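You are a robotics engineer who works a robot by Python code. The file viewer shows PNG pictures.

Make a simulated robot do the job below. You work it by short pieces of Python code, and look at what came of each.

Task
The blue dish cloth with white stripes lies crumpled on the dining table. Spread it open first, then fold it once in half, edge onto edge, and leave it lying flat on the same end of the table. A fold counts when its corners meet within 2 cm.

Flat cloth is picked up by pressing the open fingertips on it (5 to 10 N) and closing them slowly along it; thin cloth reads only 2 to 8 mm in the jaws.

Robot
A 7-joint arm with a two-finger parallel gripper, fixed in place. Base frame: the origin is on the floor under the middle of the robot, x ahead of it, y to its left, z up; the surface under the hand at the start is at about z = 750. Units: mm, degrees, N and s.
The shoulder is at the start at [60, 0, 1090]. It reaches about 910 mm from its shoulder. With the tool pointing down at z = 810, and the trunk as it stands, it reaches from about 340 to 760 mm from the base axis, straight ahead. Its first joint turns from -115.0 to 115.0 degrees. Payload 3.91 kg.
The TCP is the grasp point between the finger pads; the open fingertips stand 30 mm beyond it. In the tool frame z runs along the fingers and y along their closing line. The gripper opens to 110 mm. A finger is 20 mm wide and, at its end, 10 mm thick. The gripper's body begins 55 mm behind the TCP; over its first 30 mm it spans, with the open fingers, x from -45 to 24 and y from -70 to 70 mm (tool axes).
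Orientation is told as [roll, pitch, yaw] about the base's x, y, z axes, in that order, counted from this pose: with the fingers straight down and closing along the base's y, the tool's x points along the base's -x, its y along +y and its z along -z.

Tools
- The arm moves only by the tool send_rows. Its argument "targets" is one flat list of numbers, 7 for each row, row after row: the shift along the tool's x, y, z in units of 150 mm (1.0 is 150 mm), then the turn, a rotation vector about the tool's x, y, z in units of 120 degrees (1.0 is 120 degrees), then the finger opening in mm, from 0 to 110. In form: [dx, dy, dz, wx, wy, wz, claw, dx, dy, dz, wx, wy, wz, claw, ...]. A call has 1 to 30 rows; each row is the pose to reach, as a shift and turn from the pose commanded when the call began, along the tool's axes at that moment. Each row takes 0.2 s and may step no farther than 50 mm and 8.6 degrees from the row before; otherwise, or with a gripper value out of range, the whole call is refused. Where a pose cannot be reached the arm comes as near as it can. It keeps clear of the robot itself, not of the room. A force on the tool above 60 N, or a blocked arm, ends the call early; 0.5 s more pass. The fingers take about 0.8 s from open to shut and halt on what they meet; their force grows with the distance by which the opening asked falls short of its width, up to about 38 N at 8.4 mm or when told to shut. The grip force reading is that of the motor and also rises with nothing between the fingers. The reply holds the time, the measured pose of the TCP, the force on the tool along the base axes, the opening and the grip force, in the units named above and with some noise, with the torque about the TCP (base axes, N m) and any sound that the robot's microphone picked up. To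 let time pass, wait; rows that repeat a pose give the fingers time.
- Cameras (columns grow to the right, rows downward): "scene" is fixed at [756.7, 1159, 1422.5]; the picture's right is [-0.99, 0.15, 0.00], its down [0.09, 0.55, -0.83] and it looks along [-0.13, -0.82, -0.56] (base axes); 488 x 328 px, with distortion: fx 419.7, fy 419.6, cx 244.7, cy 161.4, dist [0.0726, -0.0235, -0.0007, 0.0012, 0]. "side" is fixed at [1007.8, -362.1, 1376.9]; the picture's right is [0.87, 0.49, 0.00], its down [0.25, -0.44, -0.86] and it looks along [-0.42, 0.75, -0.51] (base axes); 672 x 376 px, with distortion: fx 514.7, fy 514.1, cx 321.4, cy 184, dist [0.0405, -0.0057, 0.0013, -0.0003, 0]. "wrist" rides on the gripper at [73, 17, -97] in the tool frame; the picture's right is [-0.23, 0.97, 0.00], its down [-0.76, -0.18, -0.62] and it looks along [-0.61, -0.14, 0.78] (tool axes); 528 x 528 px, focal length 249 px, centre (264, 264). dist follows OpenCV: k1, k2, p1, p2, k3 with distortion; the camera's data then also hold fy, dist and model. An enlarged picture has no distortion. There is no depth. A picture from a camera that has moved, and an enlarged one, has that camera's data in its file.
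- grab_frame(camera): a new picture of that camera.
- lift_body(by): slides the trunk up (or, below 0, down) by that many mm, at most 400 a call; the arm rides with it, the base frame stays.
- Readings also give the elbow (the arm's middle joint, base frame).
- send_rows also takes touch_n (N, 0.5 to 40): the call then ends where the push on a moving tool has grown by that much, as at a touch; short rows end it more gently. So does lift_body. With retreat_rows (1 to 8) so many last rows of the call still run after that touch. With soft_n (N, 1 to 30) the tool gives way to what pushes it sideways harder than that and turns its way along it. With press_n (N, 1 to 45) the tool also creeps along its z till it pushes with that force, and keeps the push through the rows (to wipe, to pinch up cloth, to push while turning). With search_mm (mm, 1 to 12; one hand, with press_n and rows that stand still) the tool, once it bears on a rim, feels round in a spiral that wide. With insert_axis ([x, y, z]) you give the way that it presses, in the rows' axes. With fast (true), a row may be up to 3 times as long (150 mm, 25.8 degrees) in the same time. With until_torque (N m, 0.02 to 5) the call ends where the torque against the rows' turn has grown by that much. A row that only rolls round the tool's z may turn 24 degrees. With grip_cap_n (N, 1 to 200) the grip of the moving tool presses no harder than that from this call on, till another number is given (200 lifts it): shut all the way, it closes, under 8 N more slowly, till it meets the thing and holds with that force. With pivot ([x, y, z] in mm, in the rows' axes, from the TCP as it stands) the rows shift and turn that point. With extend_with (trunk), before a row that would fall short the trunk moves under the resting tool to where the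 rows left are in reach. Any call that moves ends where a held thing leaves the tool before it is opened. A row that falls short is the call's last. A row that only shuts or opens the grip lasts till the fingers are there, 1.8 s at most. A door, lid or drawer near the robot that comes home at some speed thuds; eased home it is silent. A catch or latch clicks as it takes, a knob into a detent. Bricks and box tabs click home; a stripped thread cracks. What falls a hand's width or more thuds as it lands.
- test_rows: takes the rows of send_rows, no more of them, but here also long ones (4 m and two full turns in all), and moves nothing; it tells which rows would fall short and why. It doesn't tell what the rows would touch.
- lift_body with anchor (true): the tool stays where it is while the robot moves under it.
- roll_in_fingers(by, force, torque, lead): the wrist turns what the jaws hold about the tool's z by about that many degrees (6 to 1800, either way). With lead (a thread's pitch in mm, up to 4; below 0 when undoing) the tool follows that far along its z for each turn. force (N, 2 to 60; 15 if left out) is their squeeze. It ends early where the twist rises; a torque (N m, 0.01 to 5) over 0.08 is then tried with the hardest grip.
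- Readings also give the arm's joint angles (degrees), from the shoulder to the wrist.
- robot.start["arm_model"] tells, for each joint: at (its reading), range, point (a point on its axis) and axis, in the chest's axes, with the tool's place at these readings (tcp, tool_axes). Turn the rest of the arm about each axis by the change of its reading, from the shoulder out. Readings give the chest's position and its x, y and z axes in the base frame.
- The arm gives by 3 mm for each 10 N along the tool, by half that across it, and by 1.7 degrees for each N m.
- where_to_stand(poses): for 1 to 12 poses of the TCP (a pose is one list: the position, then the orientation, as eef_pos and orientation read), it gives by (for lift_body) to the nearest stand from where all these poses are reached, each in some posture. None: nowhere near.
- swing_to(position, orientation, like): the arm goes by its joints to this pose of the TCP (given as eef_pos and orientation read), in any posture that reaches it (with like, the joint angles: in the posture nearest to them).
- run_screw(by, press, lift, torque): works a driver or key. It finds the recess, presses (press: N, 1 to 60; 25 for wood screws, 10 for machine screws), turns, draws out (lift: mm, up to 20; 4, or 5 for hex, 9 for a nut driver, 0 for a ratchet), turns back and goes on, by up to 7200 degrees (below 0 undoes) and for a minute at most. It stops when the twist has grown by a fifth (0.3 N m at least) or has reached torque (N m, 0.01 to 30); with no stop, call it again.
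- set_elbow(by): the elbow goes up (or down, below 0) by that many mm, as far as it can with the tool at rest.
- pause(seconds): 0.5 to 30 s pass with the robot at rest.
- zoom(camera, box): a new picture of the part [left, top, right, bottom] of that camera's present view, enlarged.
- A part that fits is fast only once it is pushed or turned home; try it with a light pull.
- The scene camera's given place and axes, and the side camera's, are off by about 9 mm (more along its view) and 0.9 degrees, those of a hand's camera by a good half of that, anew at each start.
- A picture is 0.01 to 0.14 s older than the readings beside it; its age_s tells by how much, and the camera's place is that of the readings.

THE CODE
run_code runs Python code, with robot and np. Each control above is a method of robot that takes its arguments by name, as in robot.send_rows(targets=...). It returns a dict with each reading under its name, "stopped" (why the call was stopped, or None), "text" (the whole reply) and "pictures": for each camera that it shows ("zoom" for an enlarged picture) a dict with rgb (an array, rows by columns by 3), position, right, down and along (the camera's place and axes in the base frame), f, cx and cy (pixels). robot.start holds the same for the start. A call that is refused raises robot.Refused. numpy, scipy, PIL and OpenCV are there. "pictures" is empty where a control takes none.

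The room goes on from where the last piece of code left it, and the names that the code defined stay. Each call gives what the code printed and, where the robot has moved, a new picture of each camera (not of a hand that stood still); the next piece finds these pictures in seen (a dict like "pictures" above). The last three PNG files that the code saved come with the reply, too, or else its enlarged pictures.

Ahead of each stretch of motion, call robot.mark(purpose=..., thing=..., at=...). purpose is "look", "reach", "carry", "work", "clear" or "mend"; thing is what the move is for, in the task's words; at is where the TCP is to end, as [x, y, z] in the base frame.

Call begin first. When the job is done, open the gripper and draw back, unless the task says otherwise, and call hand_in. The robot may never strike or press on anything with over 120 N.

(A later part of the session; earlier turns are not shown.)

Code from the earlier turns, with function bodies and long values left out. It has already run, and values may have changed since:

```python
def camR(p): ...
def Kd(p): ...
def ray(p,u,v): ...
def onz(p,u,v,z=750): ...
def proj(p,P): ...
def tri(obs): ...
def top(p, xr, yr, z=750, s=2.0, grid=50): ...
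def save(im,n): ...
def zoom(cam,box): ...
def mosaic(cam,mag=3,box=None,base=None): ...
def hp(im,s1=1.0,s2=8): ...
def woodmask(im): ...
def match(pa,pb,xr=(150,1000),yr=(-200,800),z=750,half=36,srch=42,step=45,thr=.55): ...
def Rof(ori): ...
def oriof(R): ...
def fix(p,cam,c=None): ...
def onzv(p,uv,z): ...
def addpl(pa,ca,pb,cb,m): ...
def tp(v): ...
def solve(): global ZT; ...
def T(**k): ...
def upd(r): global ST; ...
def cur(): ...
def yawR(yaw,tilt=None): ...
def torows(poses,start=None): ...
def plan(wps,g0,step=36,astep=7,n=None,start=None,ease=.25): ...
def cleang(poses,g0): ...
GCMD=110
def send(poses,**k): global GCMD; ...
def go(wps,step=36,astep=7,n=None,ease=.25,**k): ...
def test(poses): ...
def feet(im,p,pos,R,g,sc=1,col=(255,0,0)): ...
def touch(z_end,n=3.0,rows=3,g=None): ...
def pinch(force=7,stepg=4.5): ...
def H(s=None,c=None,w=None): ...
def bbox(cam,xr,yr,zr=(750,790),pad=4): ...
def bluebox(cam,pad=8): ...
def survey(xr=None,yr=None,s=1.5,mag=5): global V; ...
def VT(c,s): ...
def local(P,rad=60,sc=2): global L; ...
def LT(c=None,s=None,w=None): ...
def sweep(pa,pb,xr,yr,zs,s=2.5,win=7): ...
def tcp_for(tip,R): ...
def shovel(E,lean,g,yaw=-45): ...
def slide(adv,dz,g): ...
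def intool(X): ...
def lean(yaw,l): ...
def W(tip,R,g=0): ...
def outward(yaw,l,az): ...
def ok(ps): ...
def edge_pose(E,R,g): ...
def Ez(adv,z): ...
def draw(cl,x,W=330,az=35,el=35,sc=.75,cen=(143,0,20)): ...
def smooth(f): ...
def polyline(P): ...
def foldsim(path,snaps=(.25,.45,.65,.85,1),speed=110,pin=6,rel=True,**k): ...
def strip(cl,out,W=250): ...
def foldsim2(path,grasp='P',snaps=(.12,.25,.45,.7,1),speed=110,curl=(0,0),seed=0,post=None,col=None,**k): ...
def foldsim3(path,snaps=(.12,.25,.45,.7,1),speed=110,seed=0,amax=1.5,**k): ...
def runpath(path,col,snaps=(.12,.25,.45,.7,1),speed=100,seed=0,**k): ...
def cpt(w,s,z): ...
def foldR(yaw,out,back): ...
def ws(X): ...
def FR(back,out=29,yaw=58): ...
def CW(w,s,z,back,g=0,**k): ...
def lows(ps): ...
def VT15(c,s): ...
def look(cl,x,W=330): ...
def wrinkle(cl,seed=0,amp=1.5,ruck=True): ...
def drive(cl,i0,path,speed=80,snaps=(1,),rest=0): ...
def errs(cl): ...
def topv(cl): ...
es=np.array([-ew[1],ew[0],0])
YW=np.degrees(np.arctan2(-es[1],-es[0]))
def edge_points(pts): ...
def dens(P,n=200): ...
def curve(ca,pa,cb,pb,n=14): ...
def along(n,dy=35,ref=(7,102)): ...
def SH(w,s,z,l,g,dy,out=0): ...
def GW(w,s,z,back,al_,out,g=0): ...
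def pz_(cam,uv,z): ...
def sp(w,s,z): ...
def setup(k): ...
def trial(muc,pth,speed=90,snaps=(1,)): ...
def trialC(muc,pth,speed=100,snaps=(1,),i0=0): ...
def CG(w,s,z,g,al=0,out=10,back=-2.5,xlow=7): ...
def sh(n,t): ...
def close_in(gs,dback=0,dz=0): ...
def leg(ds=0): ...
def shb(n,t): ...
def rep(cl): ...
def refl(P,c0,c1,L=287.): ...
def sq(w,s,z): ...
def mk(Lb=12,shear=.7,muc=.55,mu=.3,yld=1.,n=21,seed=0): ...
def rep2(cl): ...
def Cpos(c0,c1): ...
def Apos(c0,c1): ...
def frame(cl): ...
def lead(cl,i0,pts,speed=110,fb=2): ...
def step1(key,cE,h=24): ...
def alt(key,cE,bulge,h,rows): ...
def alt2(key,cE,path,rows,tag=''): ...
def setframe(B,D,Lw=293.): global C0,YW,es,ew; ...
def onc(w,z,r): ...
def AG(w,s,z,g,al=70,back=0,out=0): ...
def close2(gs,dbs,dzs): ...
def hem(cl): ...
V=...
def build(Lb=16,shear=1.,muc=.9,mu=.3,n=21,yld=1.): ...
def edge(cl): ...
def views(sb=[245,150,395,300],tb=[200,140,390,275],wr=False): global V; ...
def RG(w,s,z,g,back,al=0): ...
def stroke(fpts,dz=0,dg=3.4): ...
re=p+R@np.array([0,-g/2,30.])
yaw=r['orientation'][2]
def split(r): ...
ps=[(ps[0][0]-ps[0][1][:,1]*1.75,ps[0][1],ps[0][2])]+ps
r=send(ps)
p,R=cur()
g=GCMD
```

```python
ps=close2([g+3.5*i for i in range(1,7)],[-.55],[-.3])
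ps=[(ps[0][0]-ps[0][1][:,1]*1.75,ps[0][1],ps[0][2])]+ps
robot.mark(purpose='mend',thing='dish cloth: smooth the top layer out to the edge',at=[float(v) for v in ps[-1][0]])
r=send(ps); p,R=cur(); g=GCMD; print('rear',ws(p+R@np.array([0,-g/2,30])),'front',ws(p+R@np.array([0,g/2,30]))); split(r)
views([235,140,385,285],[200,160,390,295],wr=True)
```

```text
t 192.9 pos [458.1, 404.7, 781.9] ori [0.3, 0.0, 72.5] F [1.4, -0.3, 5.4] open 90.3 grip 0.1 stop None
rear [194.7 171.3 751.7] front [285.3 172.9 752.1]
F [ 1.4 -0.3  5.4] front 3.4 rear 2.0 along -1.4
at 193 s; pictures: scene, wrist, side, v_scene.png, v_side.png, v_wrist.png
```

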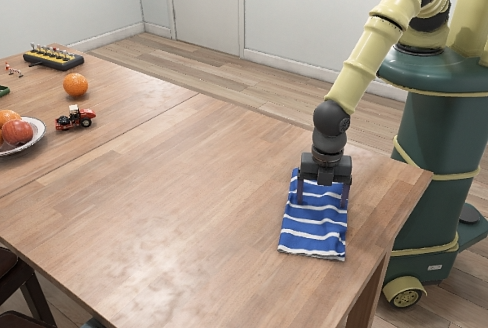

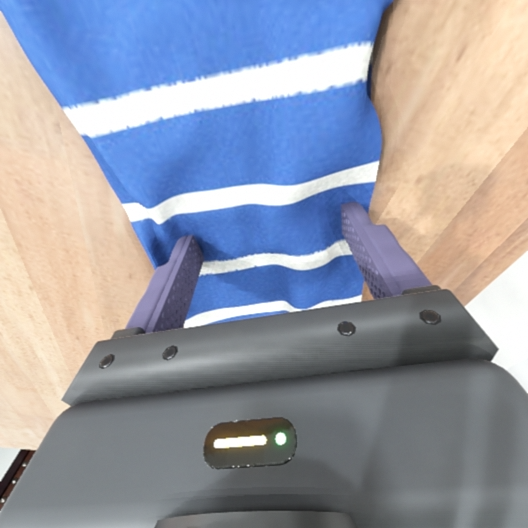

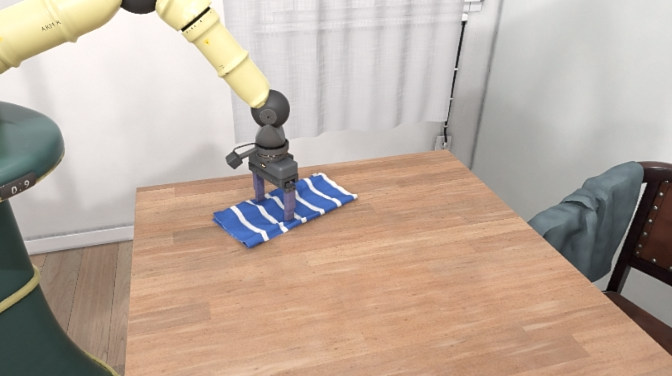

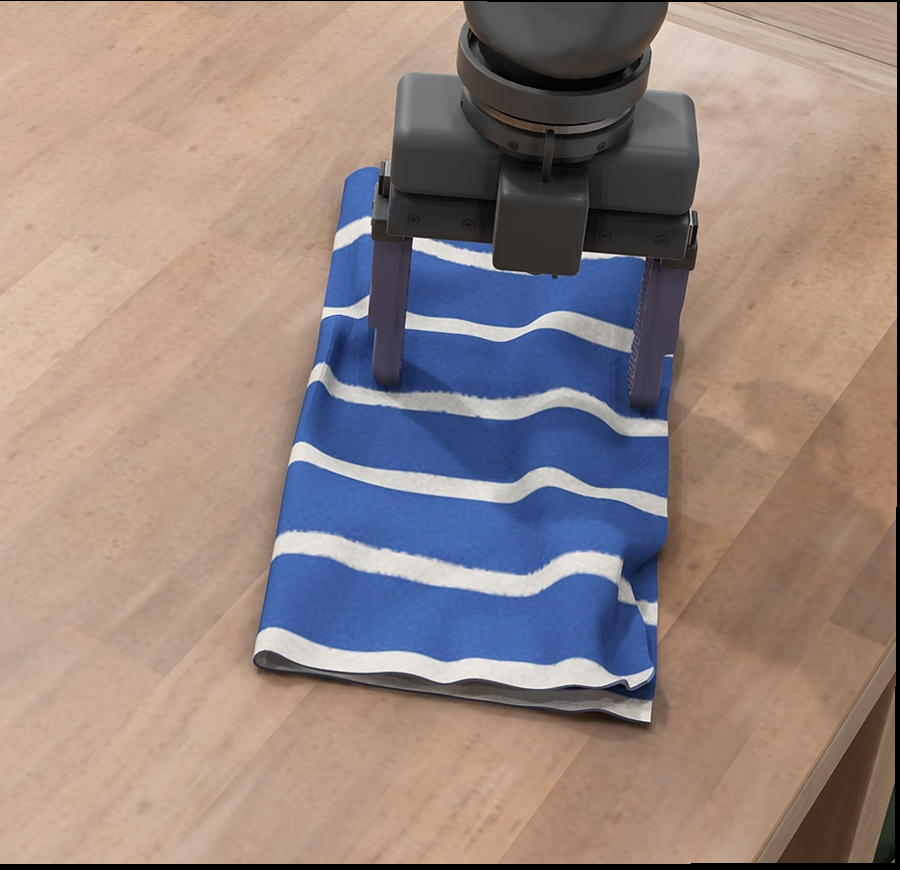

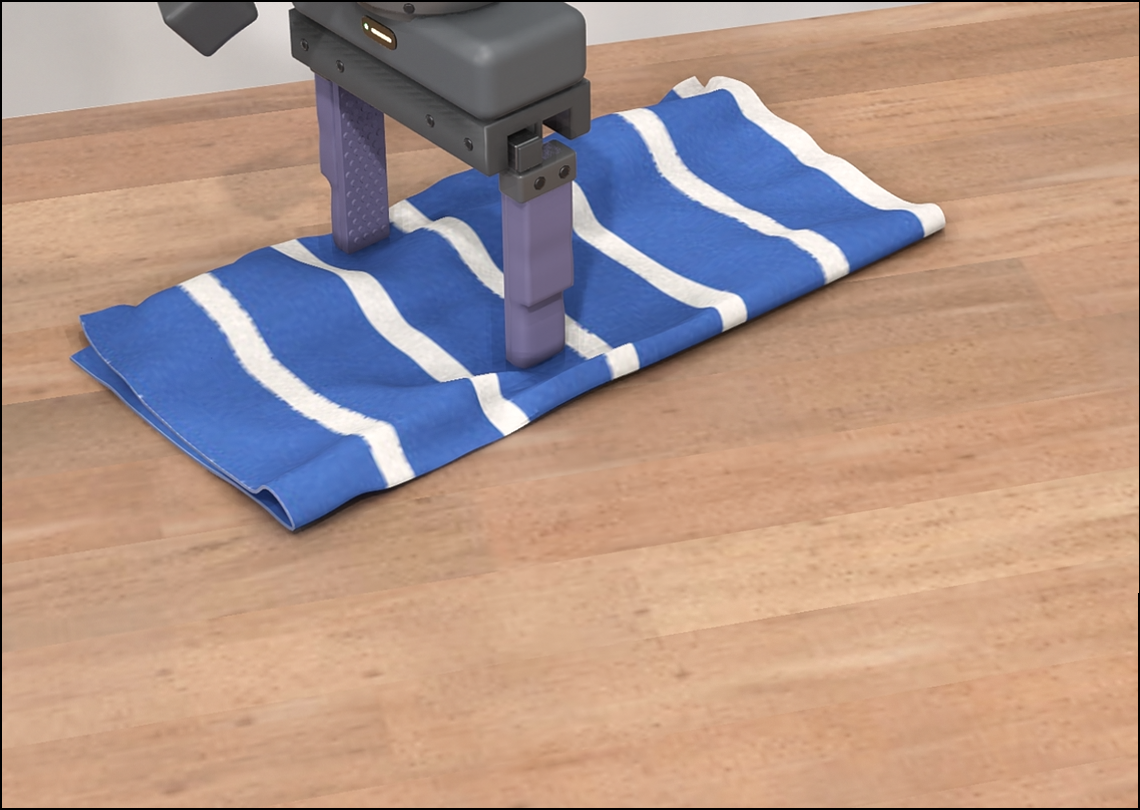

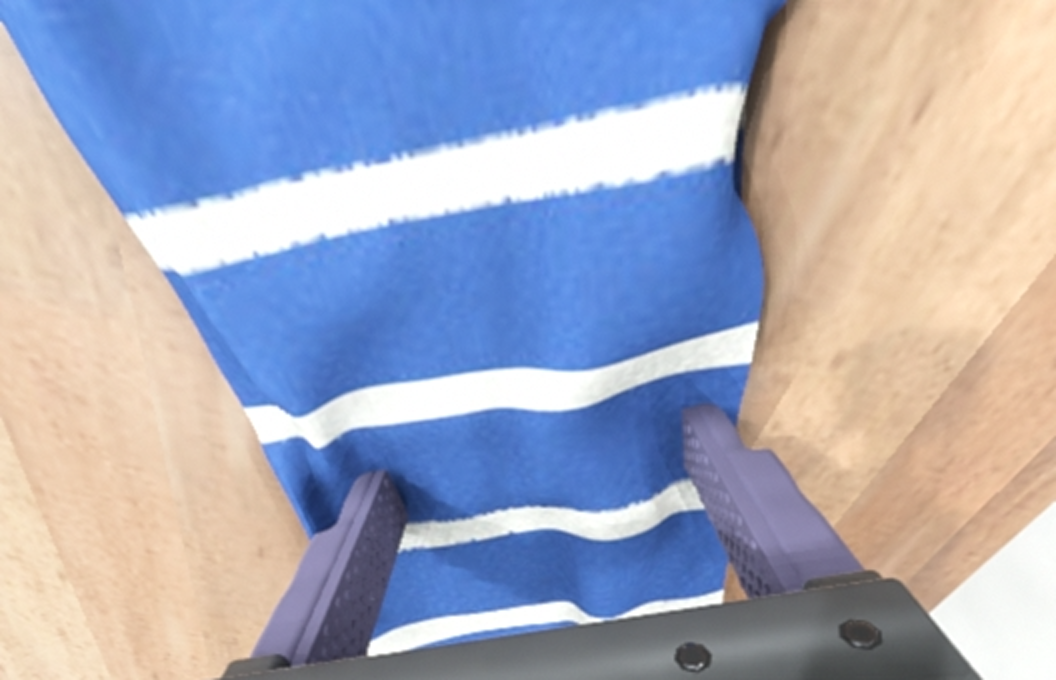

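```python
Bn=shb('B',(onz(V['side'],70,358,751.8),0)); Dn=shb('D',(onz(V['scene'],651,724,752.5),0))
Cn=shb('C',VT((653,668),(696,77)))
print('stripe 5 (white-side edge)')
curve(V['scene'],[(272,556),(300,553),(360,571),(440,586),(520,597),(545,590),(570,575),(600,577),(618,583)],V['side'],[(850,268),(835,245),(810,231),(770,222),(720,195),(685,165),(665,125),(648,108)],n=10)
print('stripe 2')
curve(V['scene'],[(406,329),(450,335),(500,342),(530,334),(555,328),(590,339),(630,352)],V['side'],[(470,372),(430,343),(400,315),(385,290),(365,272),(330,267),(298,240)],n=8)
local(cpt(280,45,762),rad=50)
```

```text
B [363.3 307.  751.8] [298.7 294.8 751.8] 0
D [461.9 585.7 752.5] [293.7  -0.8 752.5] 0
C [460.7 573.4 764.8] [290.9  11.2 764.8] [2.5, 2.5]
stripe 5 (white-side edge)
[272. 556.] [157.7  52.5 757.8] [0.1, 0.1]
[311. 554.] [171.8  51.8 761.6] [0.0, 0.0]
[349. 568.] [185.8  50.8 758.2] [0.1, 0.1]
[388. 577.] [200.   52.1 754.6] [0.1, 0.1]
[427. 584.] [214.3  52.3 753.3] [0.1, 0.1]
[466. 591.] [228.7  51.7 753.1] [0.1, 0.1]
[505. 596.] [242.7  50.5 753.7] [0.1, 0.1]
[544. 590.] [255.9  49.4 760.1] [0.1, 0.1]
[579. 575.] [267.2  49.3 769.7] [0.1, 0.1]
[618. 583.] [279.1  46.5 768.9] [2.2, 2.2]
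stripe 2
[406. 329.] [198.  196.4 753.9] [0.1, 0.1]
[439. 333.] [211.4 196.3 753.7] [0.1, 0.1]
[471. 339.] [224.8 195.4 753.5] [0.1, 0.1]
[504. 342.] [237.8 194.5 754.4] [0.0, 0.0]
[536. 332.] [249.9 194.  761.4] [0.1, 0.1]
[567. 330.] [262.4 195.2 763.3] [0.0, 0.0]
[599. 342.] [275.5 196.2 758.4] [0.1, 0.1]
[630. 352.] [288.4 195.8 755.1] [0.1, 0.1]
at 193 s; pictures: l_scene.png, l_side.png, l_wrist.png
```

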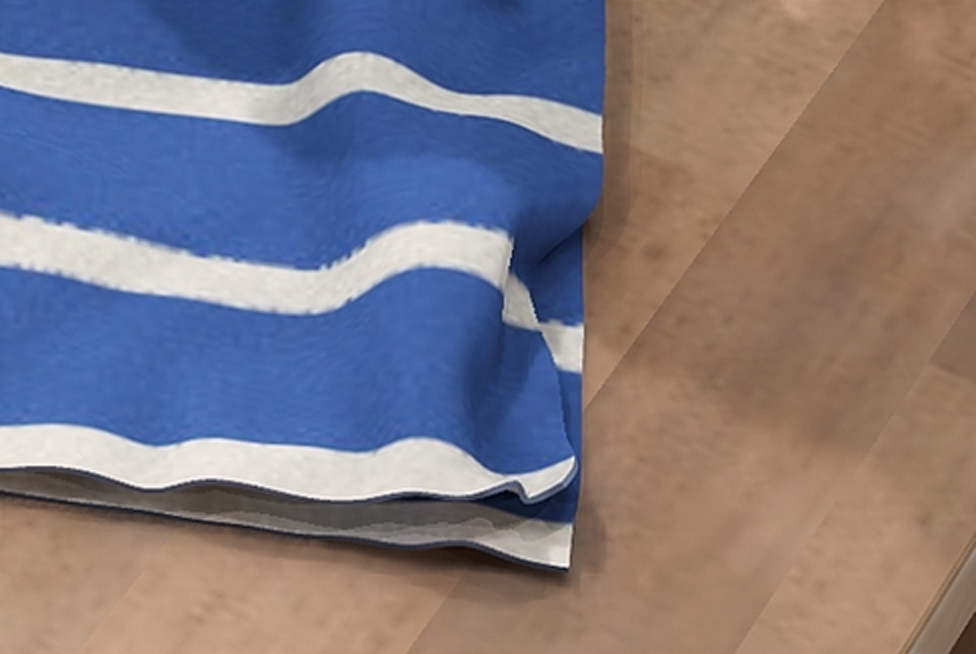

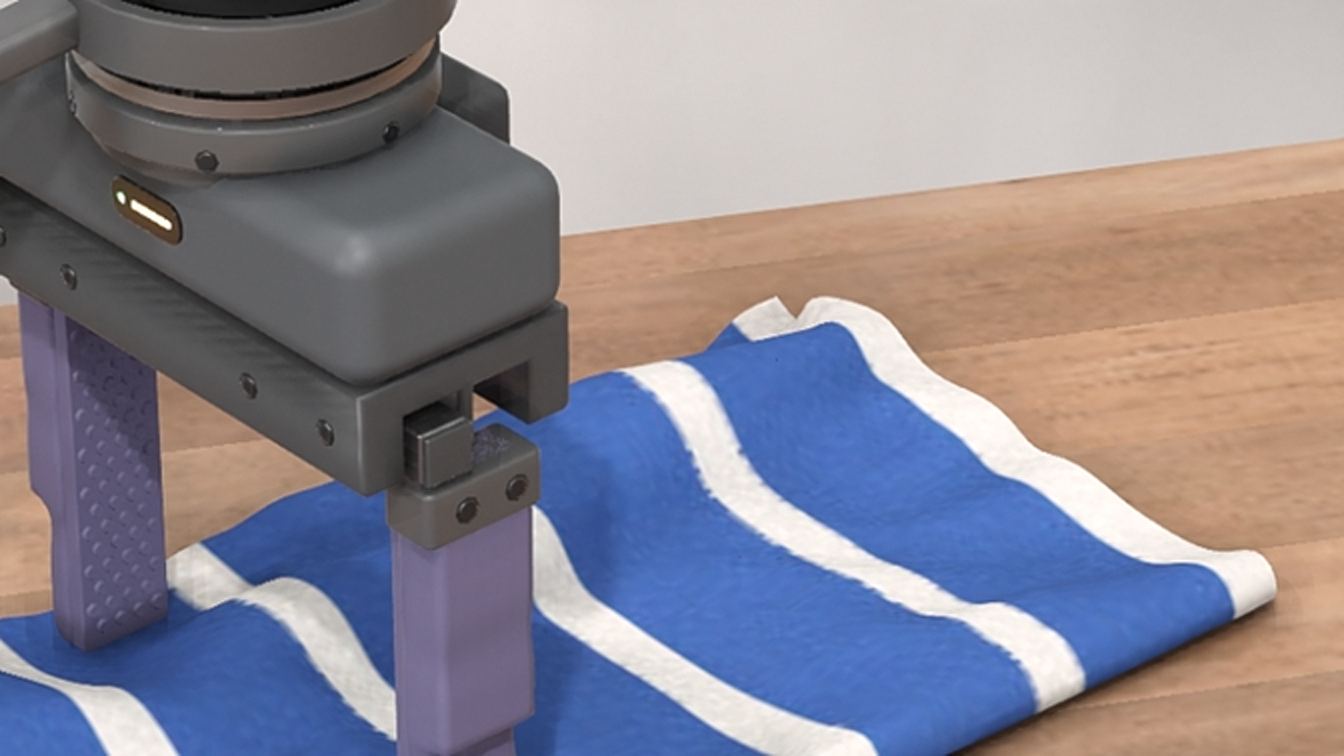

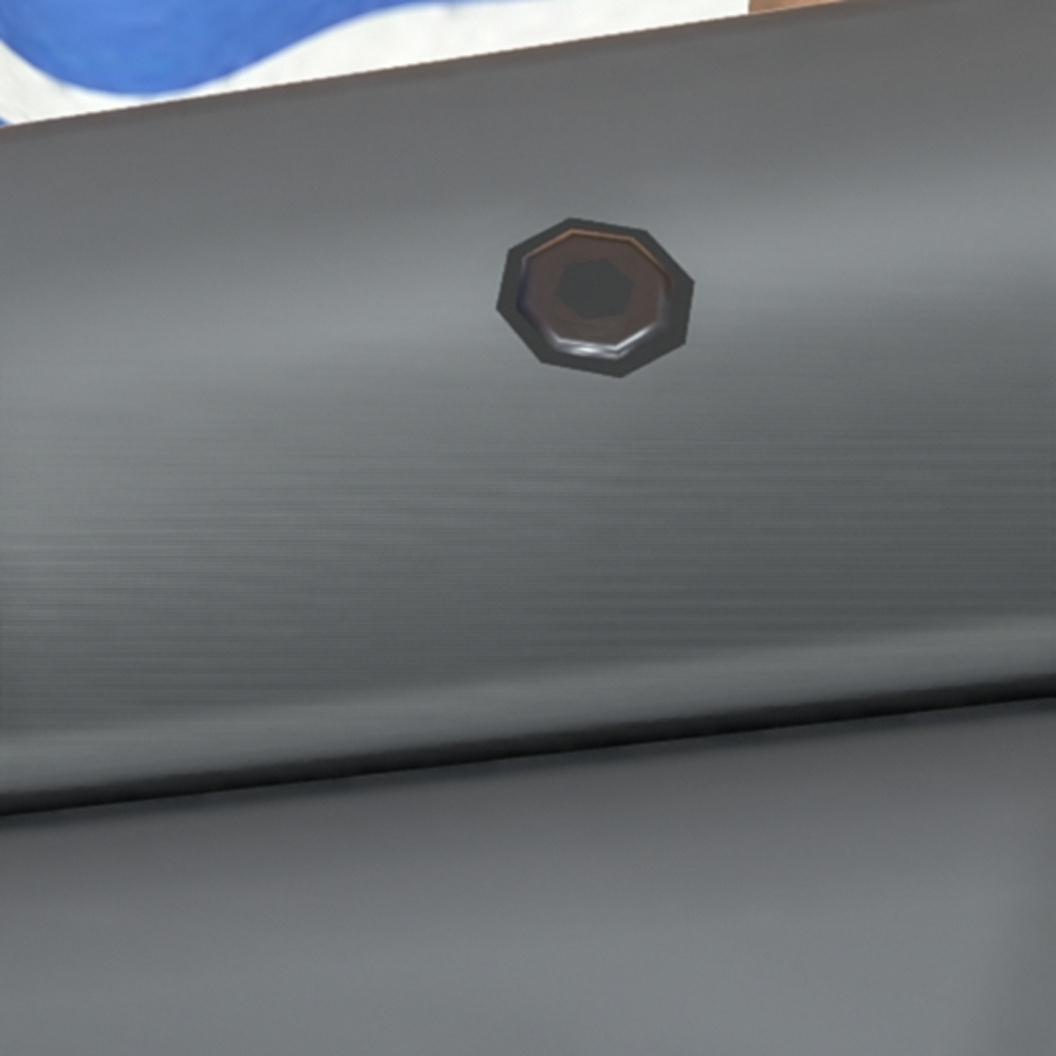

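```python
setframe(Bn,Dn); p,R=cur()
hov=RG(208,52,774,80,-13)
wps=[(p+[0,0,20],FR(-2,0,YW),GCMD),(hov[0]+es*35+[0,0,8],FR(-11,0,YW),83),hov]
ps=cleang(plan(wps,GCMD,step=26,astep=5),GCMD)
print([round(min((q[0]+q[1]@np.array([x,y*(q[2]/2+a),30]))[2] for x in(-10,10) for y in(-1,1) for a in (0,10))) for q in ps]); print([round(q[2]) for q in ps])
if ok(ps):
    robot.mark(purpose='mend',thing='dish cloth: go to the hump near the white corner',at=[float(v) for v in ps[-1][0]])
    r=send(ps)
    views([235,140,385,285],[200,160,390,295],wr=True)
```

```text
[757, 772, 779, 781, 781, 780, 774, 772]
[91, 91, 87, 87, 84, 80, 80, 80]
8 every row is in reach
t 195.7 pos [491.8, 520.1, 811.3] ori [13.2, 0.1, 70.9] F [0.4, -1.1, -0.3] open 80.6 grip 0.1 stop None
at 196 s; pictures: scene, wrist, side, v_scene.png, v_side.png, v_wrist.png
```

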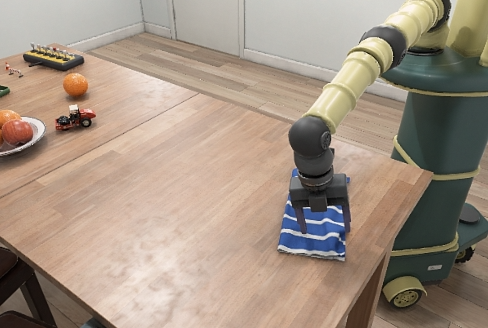

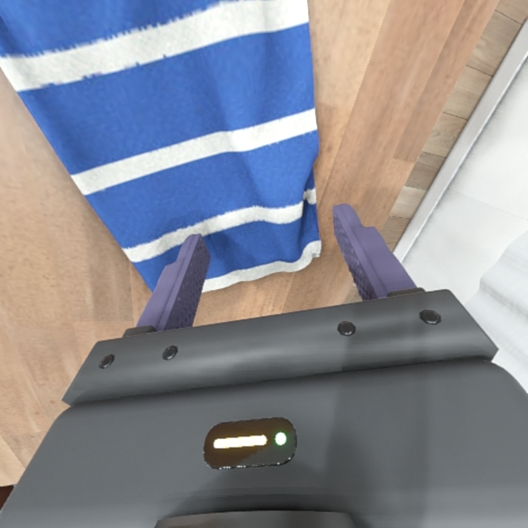

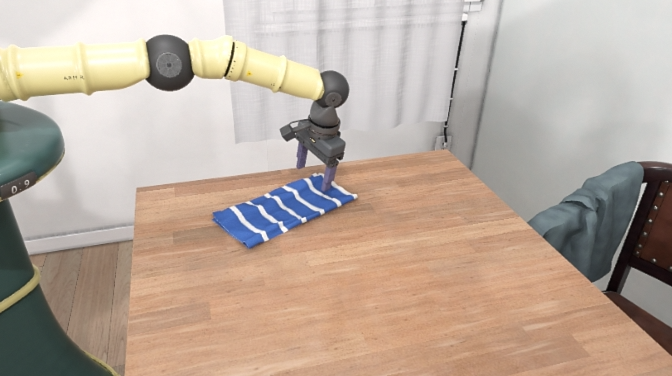

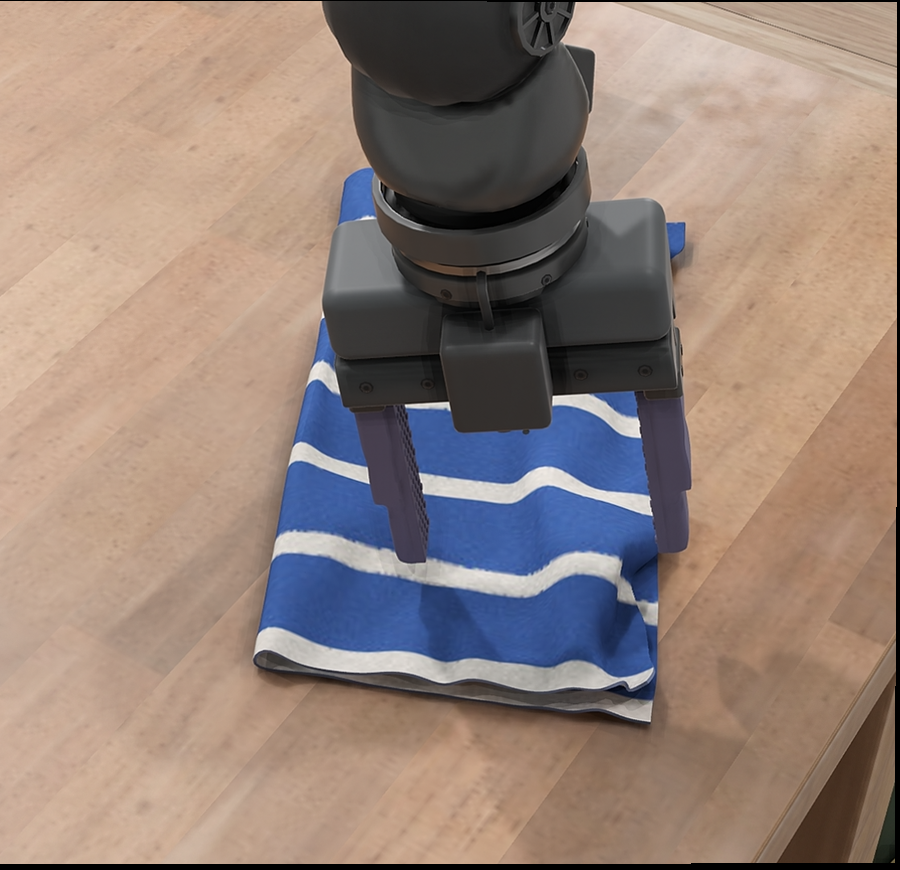

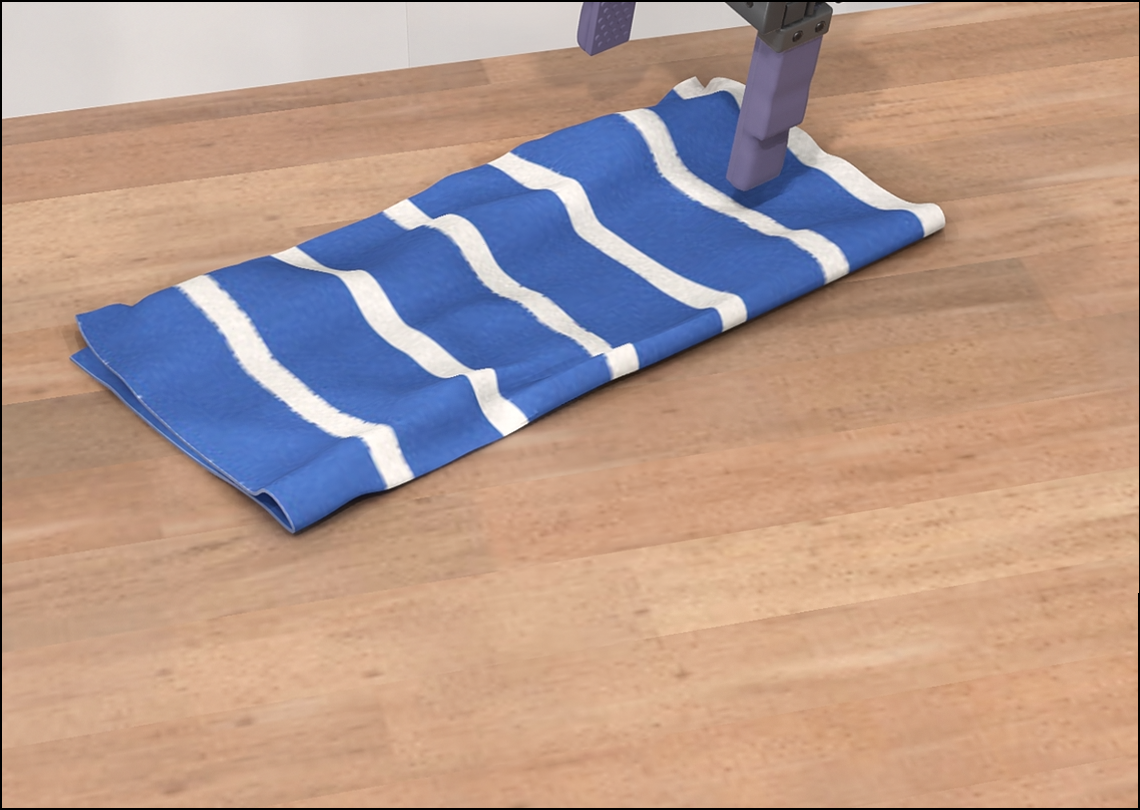

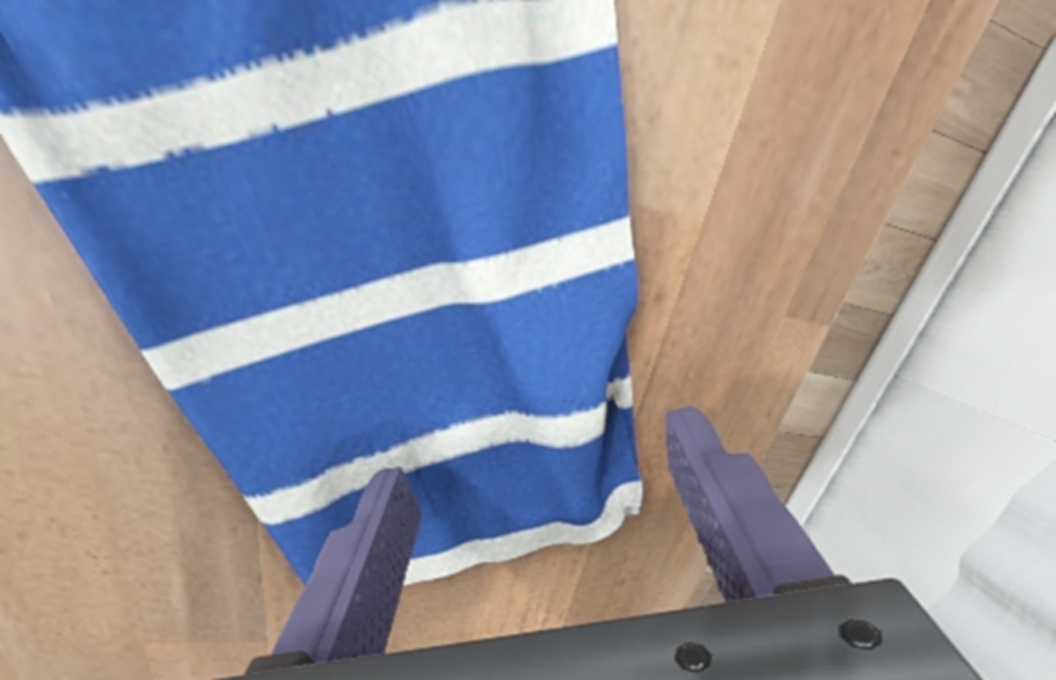

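```python
Bn=shb('B',(onz(V['side'],69,358,751.8),0)); An=shb('A',VT((685,222),(76,316))); print('A-B',np.linalg.norm(An-Bn))
local(An,rad=45); LA=dict(L)
local(cpt(282,35,762),rad=42)
save(L['scene']['rgb'],'a.png'); save(L['wrist']['rgb'],'b.png'); save(LA['side']['rgb'],'c.png')
```

```text
B [363.  306.8 751.8] [293.2 295.9 751.8] 0
A [354.2 321.6 758.3] [306.4 284.9 758.3] [0.4, 0.4]
A-B 18.372889629753043
at 196 s; pictures: a.png, b.png, c.png
```

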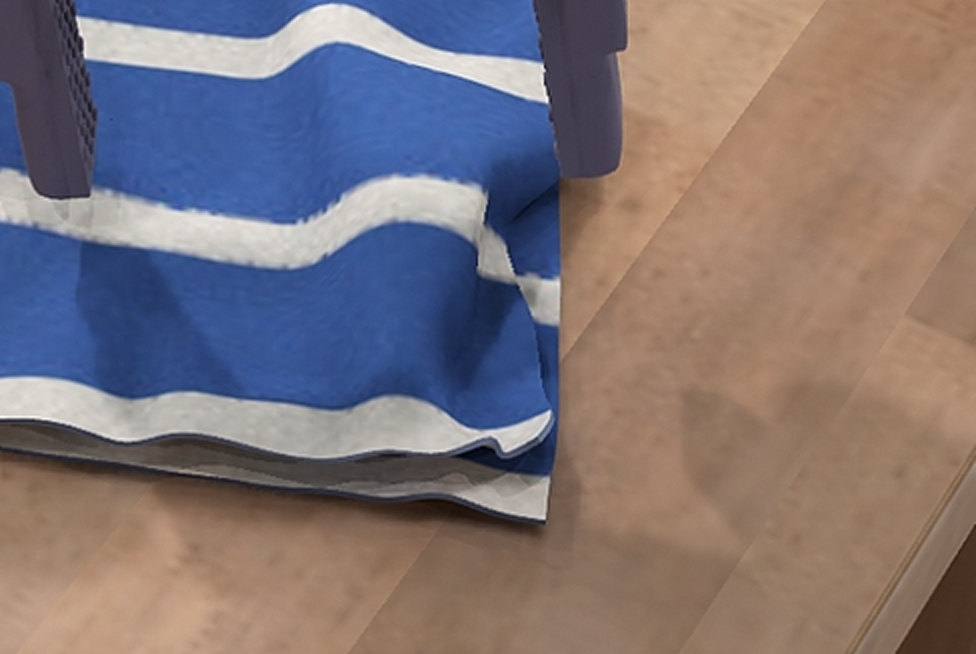

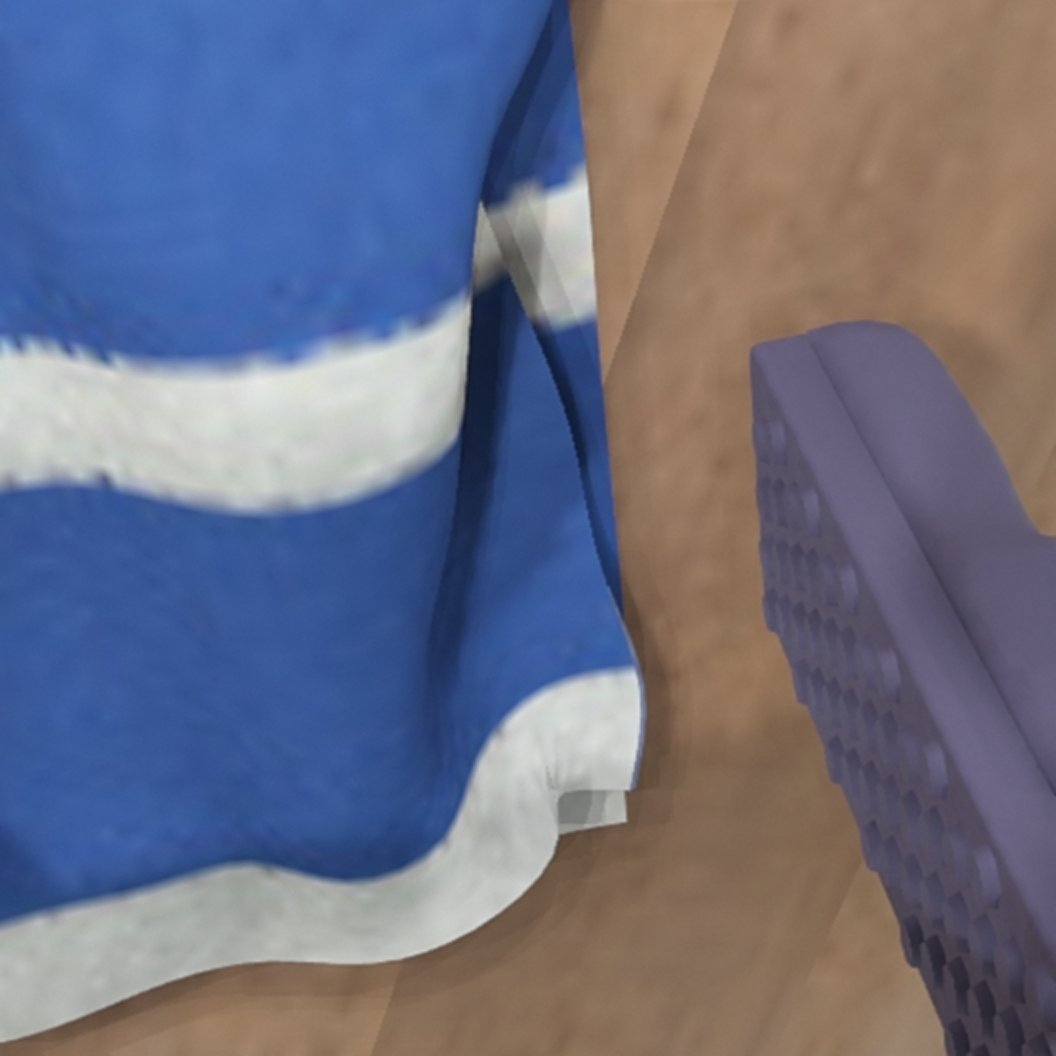

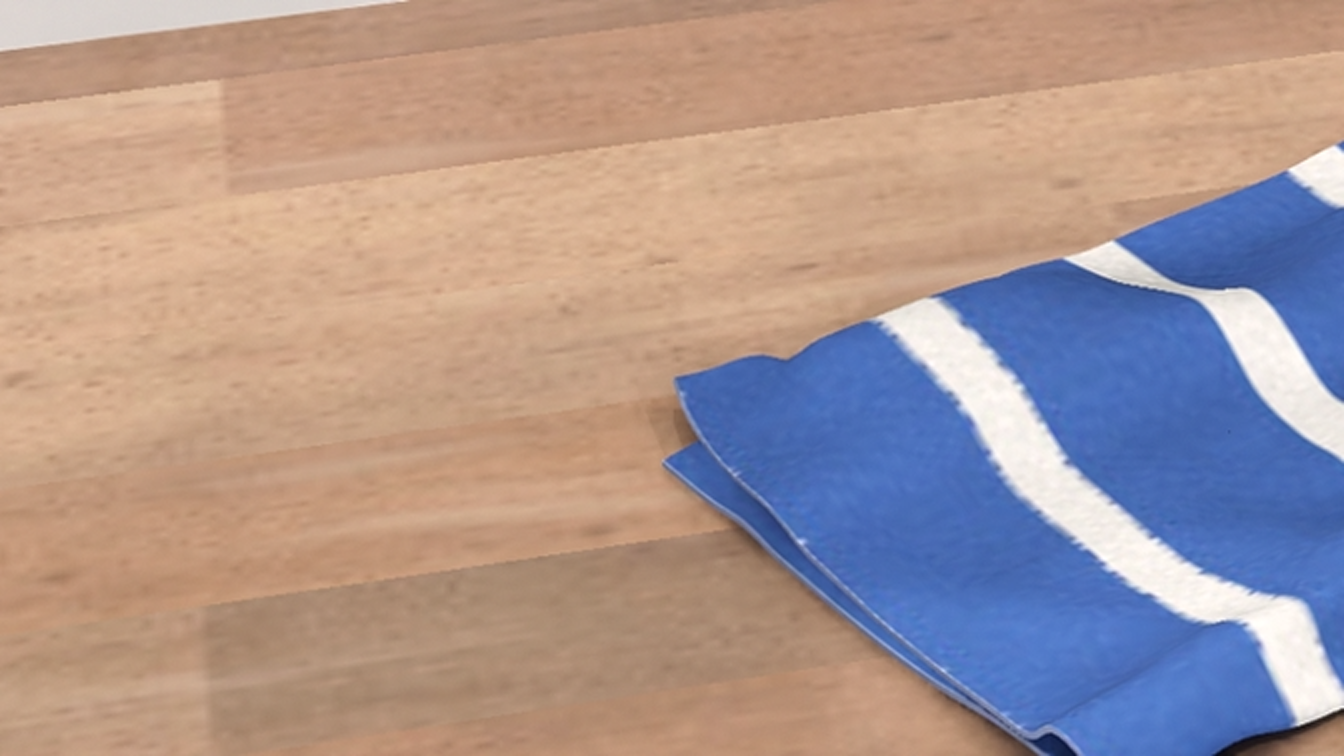

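```python
Cn=shb('C',LT(s=None,c=(552,422),w=(633,789))); shb('D',LT(c=(546,522),w=(627,821)))
ps=[RG(208,s_,z,80,-13) for s_,z in ((53,771),(55,766),(56.5,761.5),(57,758.5),(57,757),(57,756),(57,755),(57,754),(57,753),(57,752),(57,751))]
robot.mark(purpose='mend',thing='dish cloth: pin it behind the hump',at=[float(v) for v in ps[-3][0]])
r=send(ps,touch_n=3)
p,R=cur(); g=GCMD; print('rear',ws(p+R@np.array([0,-g/2,30])),'front',ws(p+R@np.array([0,g/2,30])))
if r['stopped']:
    ps=stroke([(278,767.5),(268,763),(259,758.5)],dz=-.5)
    robot.mark(purpose='mend',thing='dish cloth: roll the hump back so the top edge lies out',at=[float(v) for v in ps[-1][0]])
    r=send(ps); p,R=cur(); g=GCMD; print('rear',ws(p+R@np.array([0,-g/2,30])),'front',ws(p+R@np.array([0,g/2,30]))); split(r)
local(cpt(265,50,760),rad=48)
```

```text
C [461.9 575.3 765.9] [289.6   9.8 765.9] [2.6, 2.6]
D [464.3 587.2 755. ] [291.3  -2.2 755. ] [1.3, 1.3]
t 198.3 pos [493.2, 514.4, 792.5] ori [13.0, 0.1, 70.4] F [0.2, 0.2, 1.1] open 80.3 grip 0.0 stop stopped in row 10: the force on the tool changed by as much as was asked; the commanded pose now lies on the row's line, as far along as the tool got
rear [207.5  56.9 754.3] front [285.4  56.7 772.3]
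t 201.4 pos [503.1, 512.7, 785.6] ori [6.3, -0.1, 70.4] F [0.9, -0.8, 1.2] open 51.9 grip 0.4 stop None
rear [207.3  55.1 752.9] front [258.9  55.  758.6]
F [ 0.9 -0.8  1.2] front 1.0 rear 0.2 along -1.0
at 201 s; pictures: scene, wrist, side, l_scene.png, l_side.png, l_wrist.png
```

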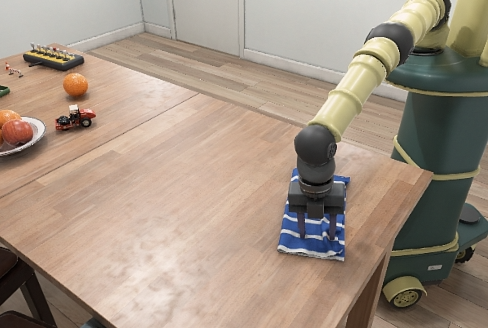

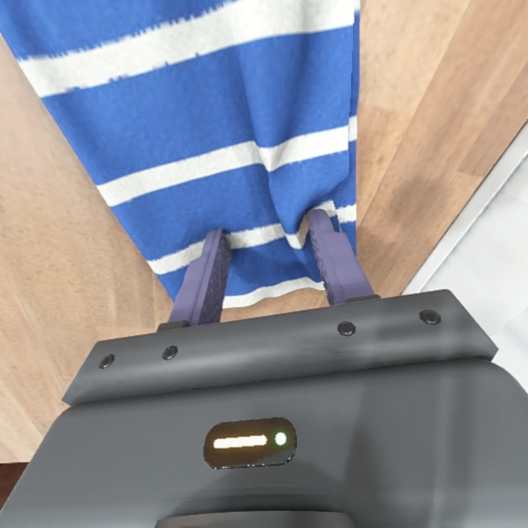

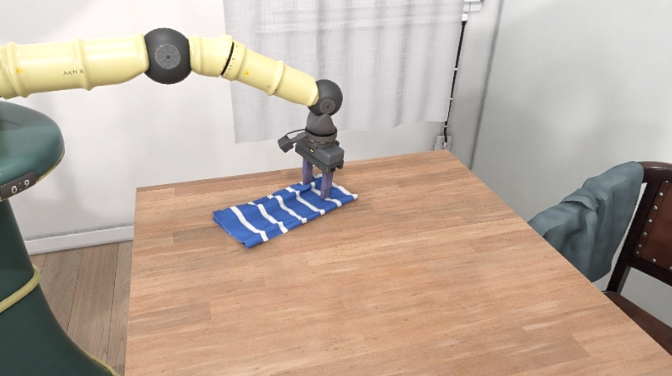

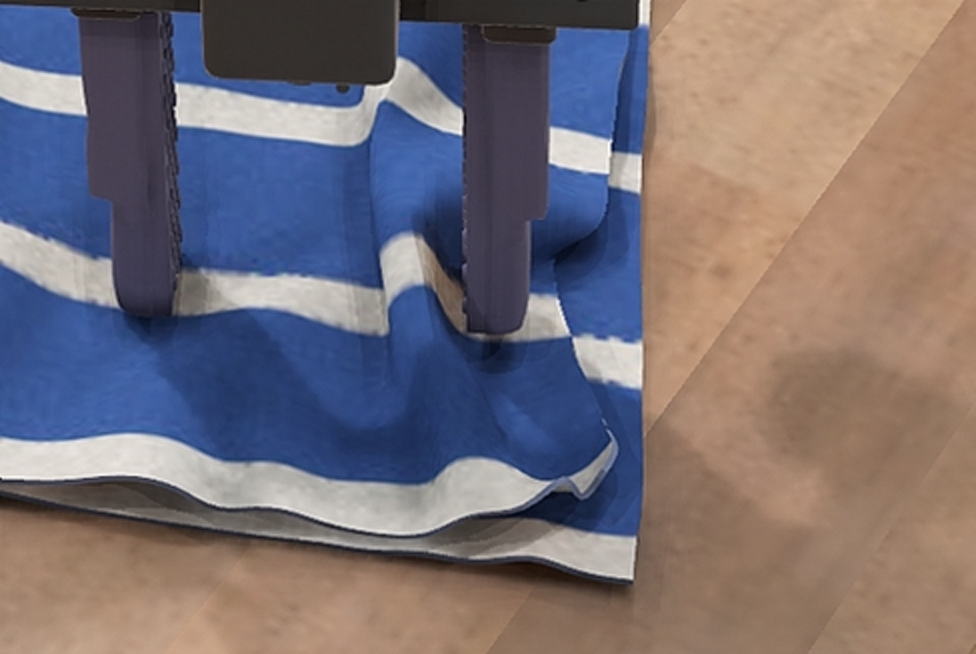

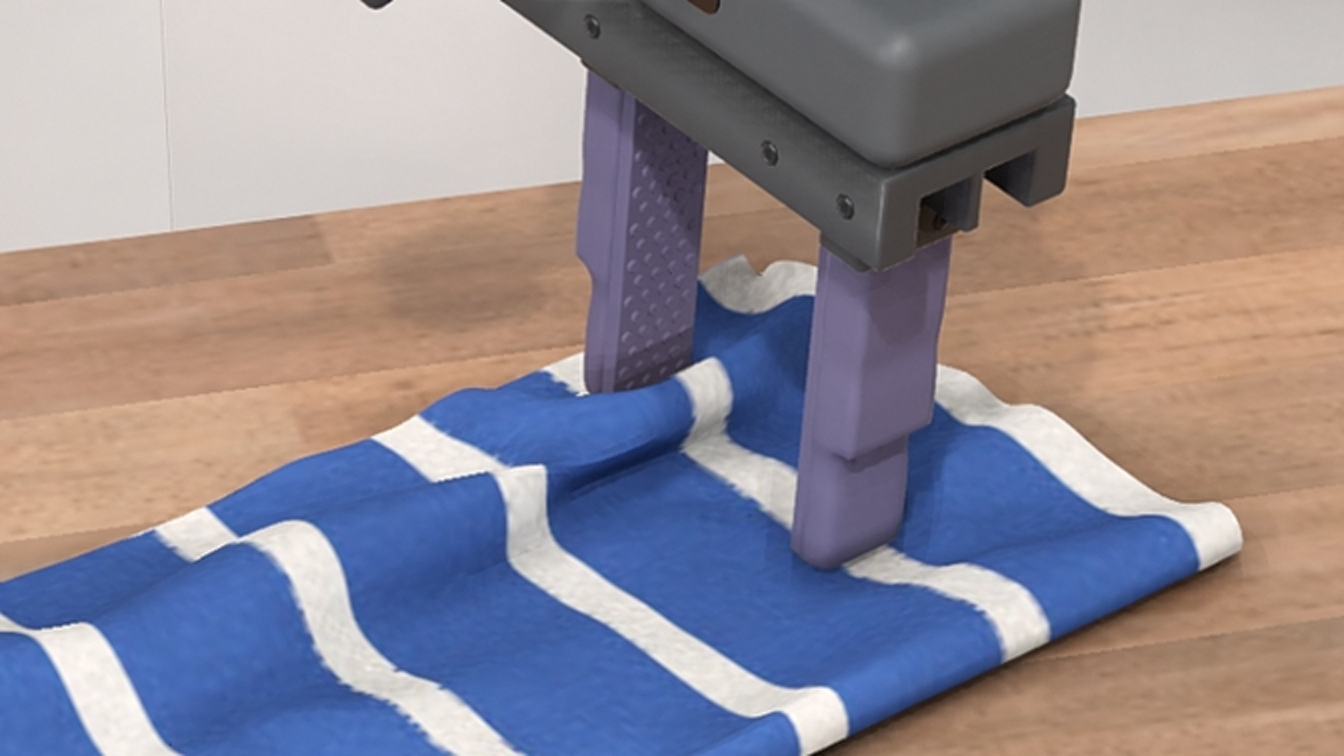

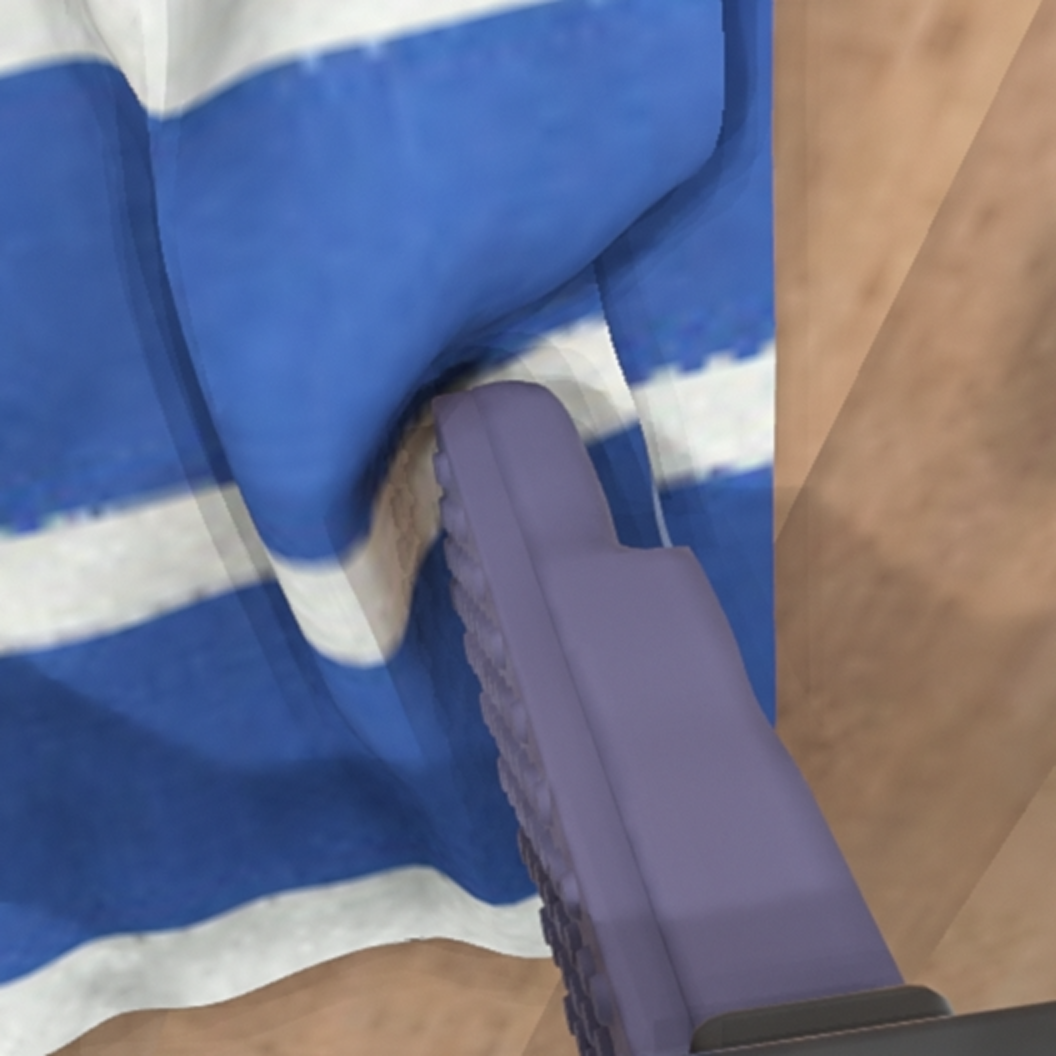

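```python
p,R=cur(); g=GCMD; fr=p+R@np.array([0,g/2,30.]); yaw=r['orientation'][2]; ps=[]
for dy,t,zf in ((-2,3.5,760),(-8,1,759.5),(-15,.5,759),(-21,.7,757.5),(-23,.8,755.5),(-23,.8,754.2)):
    Rr=FR(-t,0,yaw+dy); ps.append((np.r_[fr[:2],zf]-Rr@np.array([0,g/2,30.]),Rr,g))
robot.mark(purpose='mend',thing='dish cloth: press the top edge near the corner',at=[float(v) for v in ps[-1][0]])
r=send(ps); p,R=cur()
r=send([(p-np.array([0,0,dz]),R,g) for dz in (1,2,3,4,5,6)],touch_n=3.5)
p,R=cur(); print('rear',ws(p+R@np.array([0,-g/2,30])),'front',ws(p+R@np.array([0,g/2,30]))); split(r)
local(cpt(265,50,760),rad=48)
```

```text
t 203.8 pos [495.5, 502.4, 783.7] ori [0.7, 0.1, 47.8] F [1.2, 0.7, 0.5] open 51.6 grip 0.1 stop None
t 205.6 pos [494.6, 502.2, 782.5] ori [0.6, 0.1, 47.7] F [0.1, -0.5, 1.5] open 51.5 grip 0.4 stop stopped in row 4: the force on the tool changed by as much as was asked; the commanded pose now lies on the row's line, as far along as the tool got
rear [210.7  77.8 752.2] front [258.5  57.7 752.8]
F [ 0.1 -0.5  1.5] front -0.6 rear 2.1 along -0.4
at 206 s; pictures: scene, wrist, side, l_scene.png, l_side.png, l_wrist.png
```

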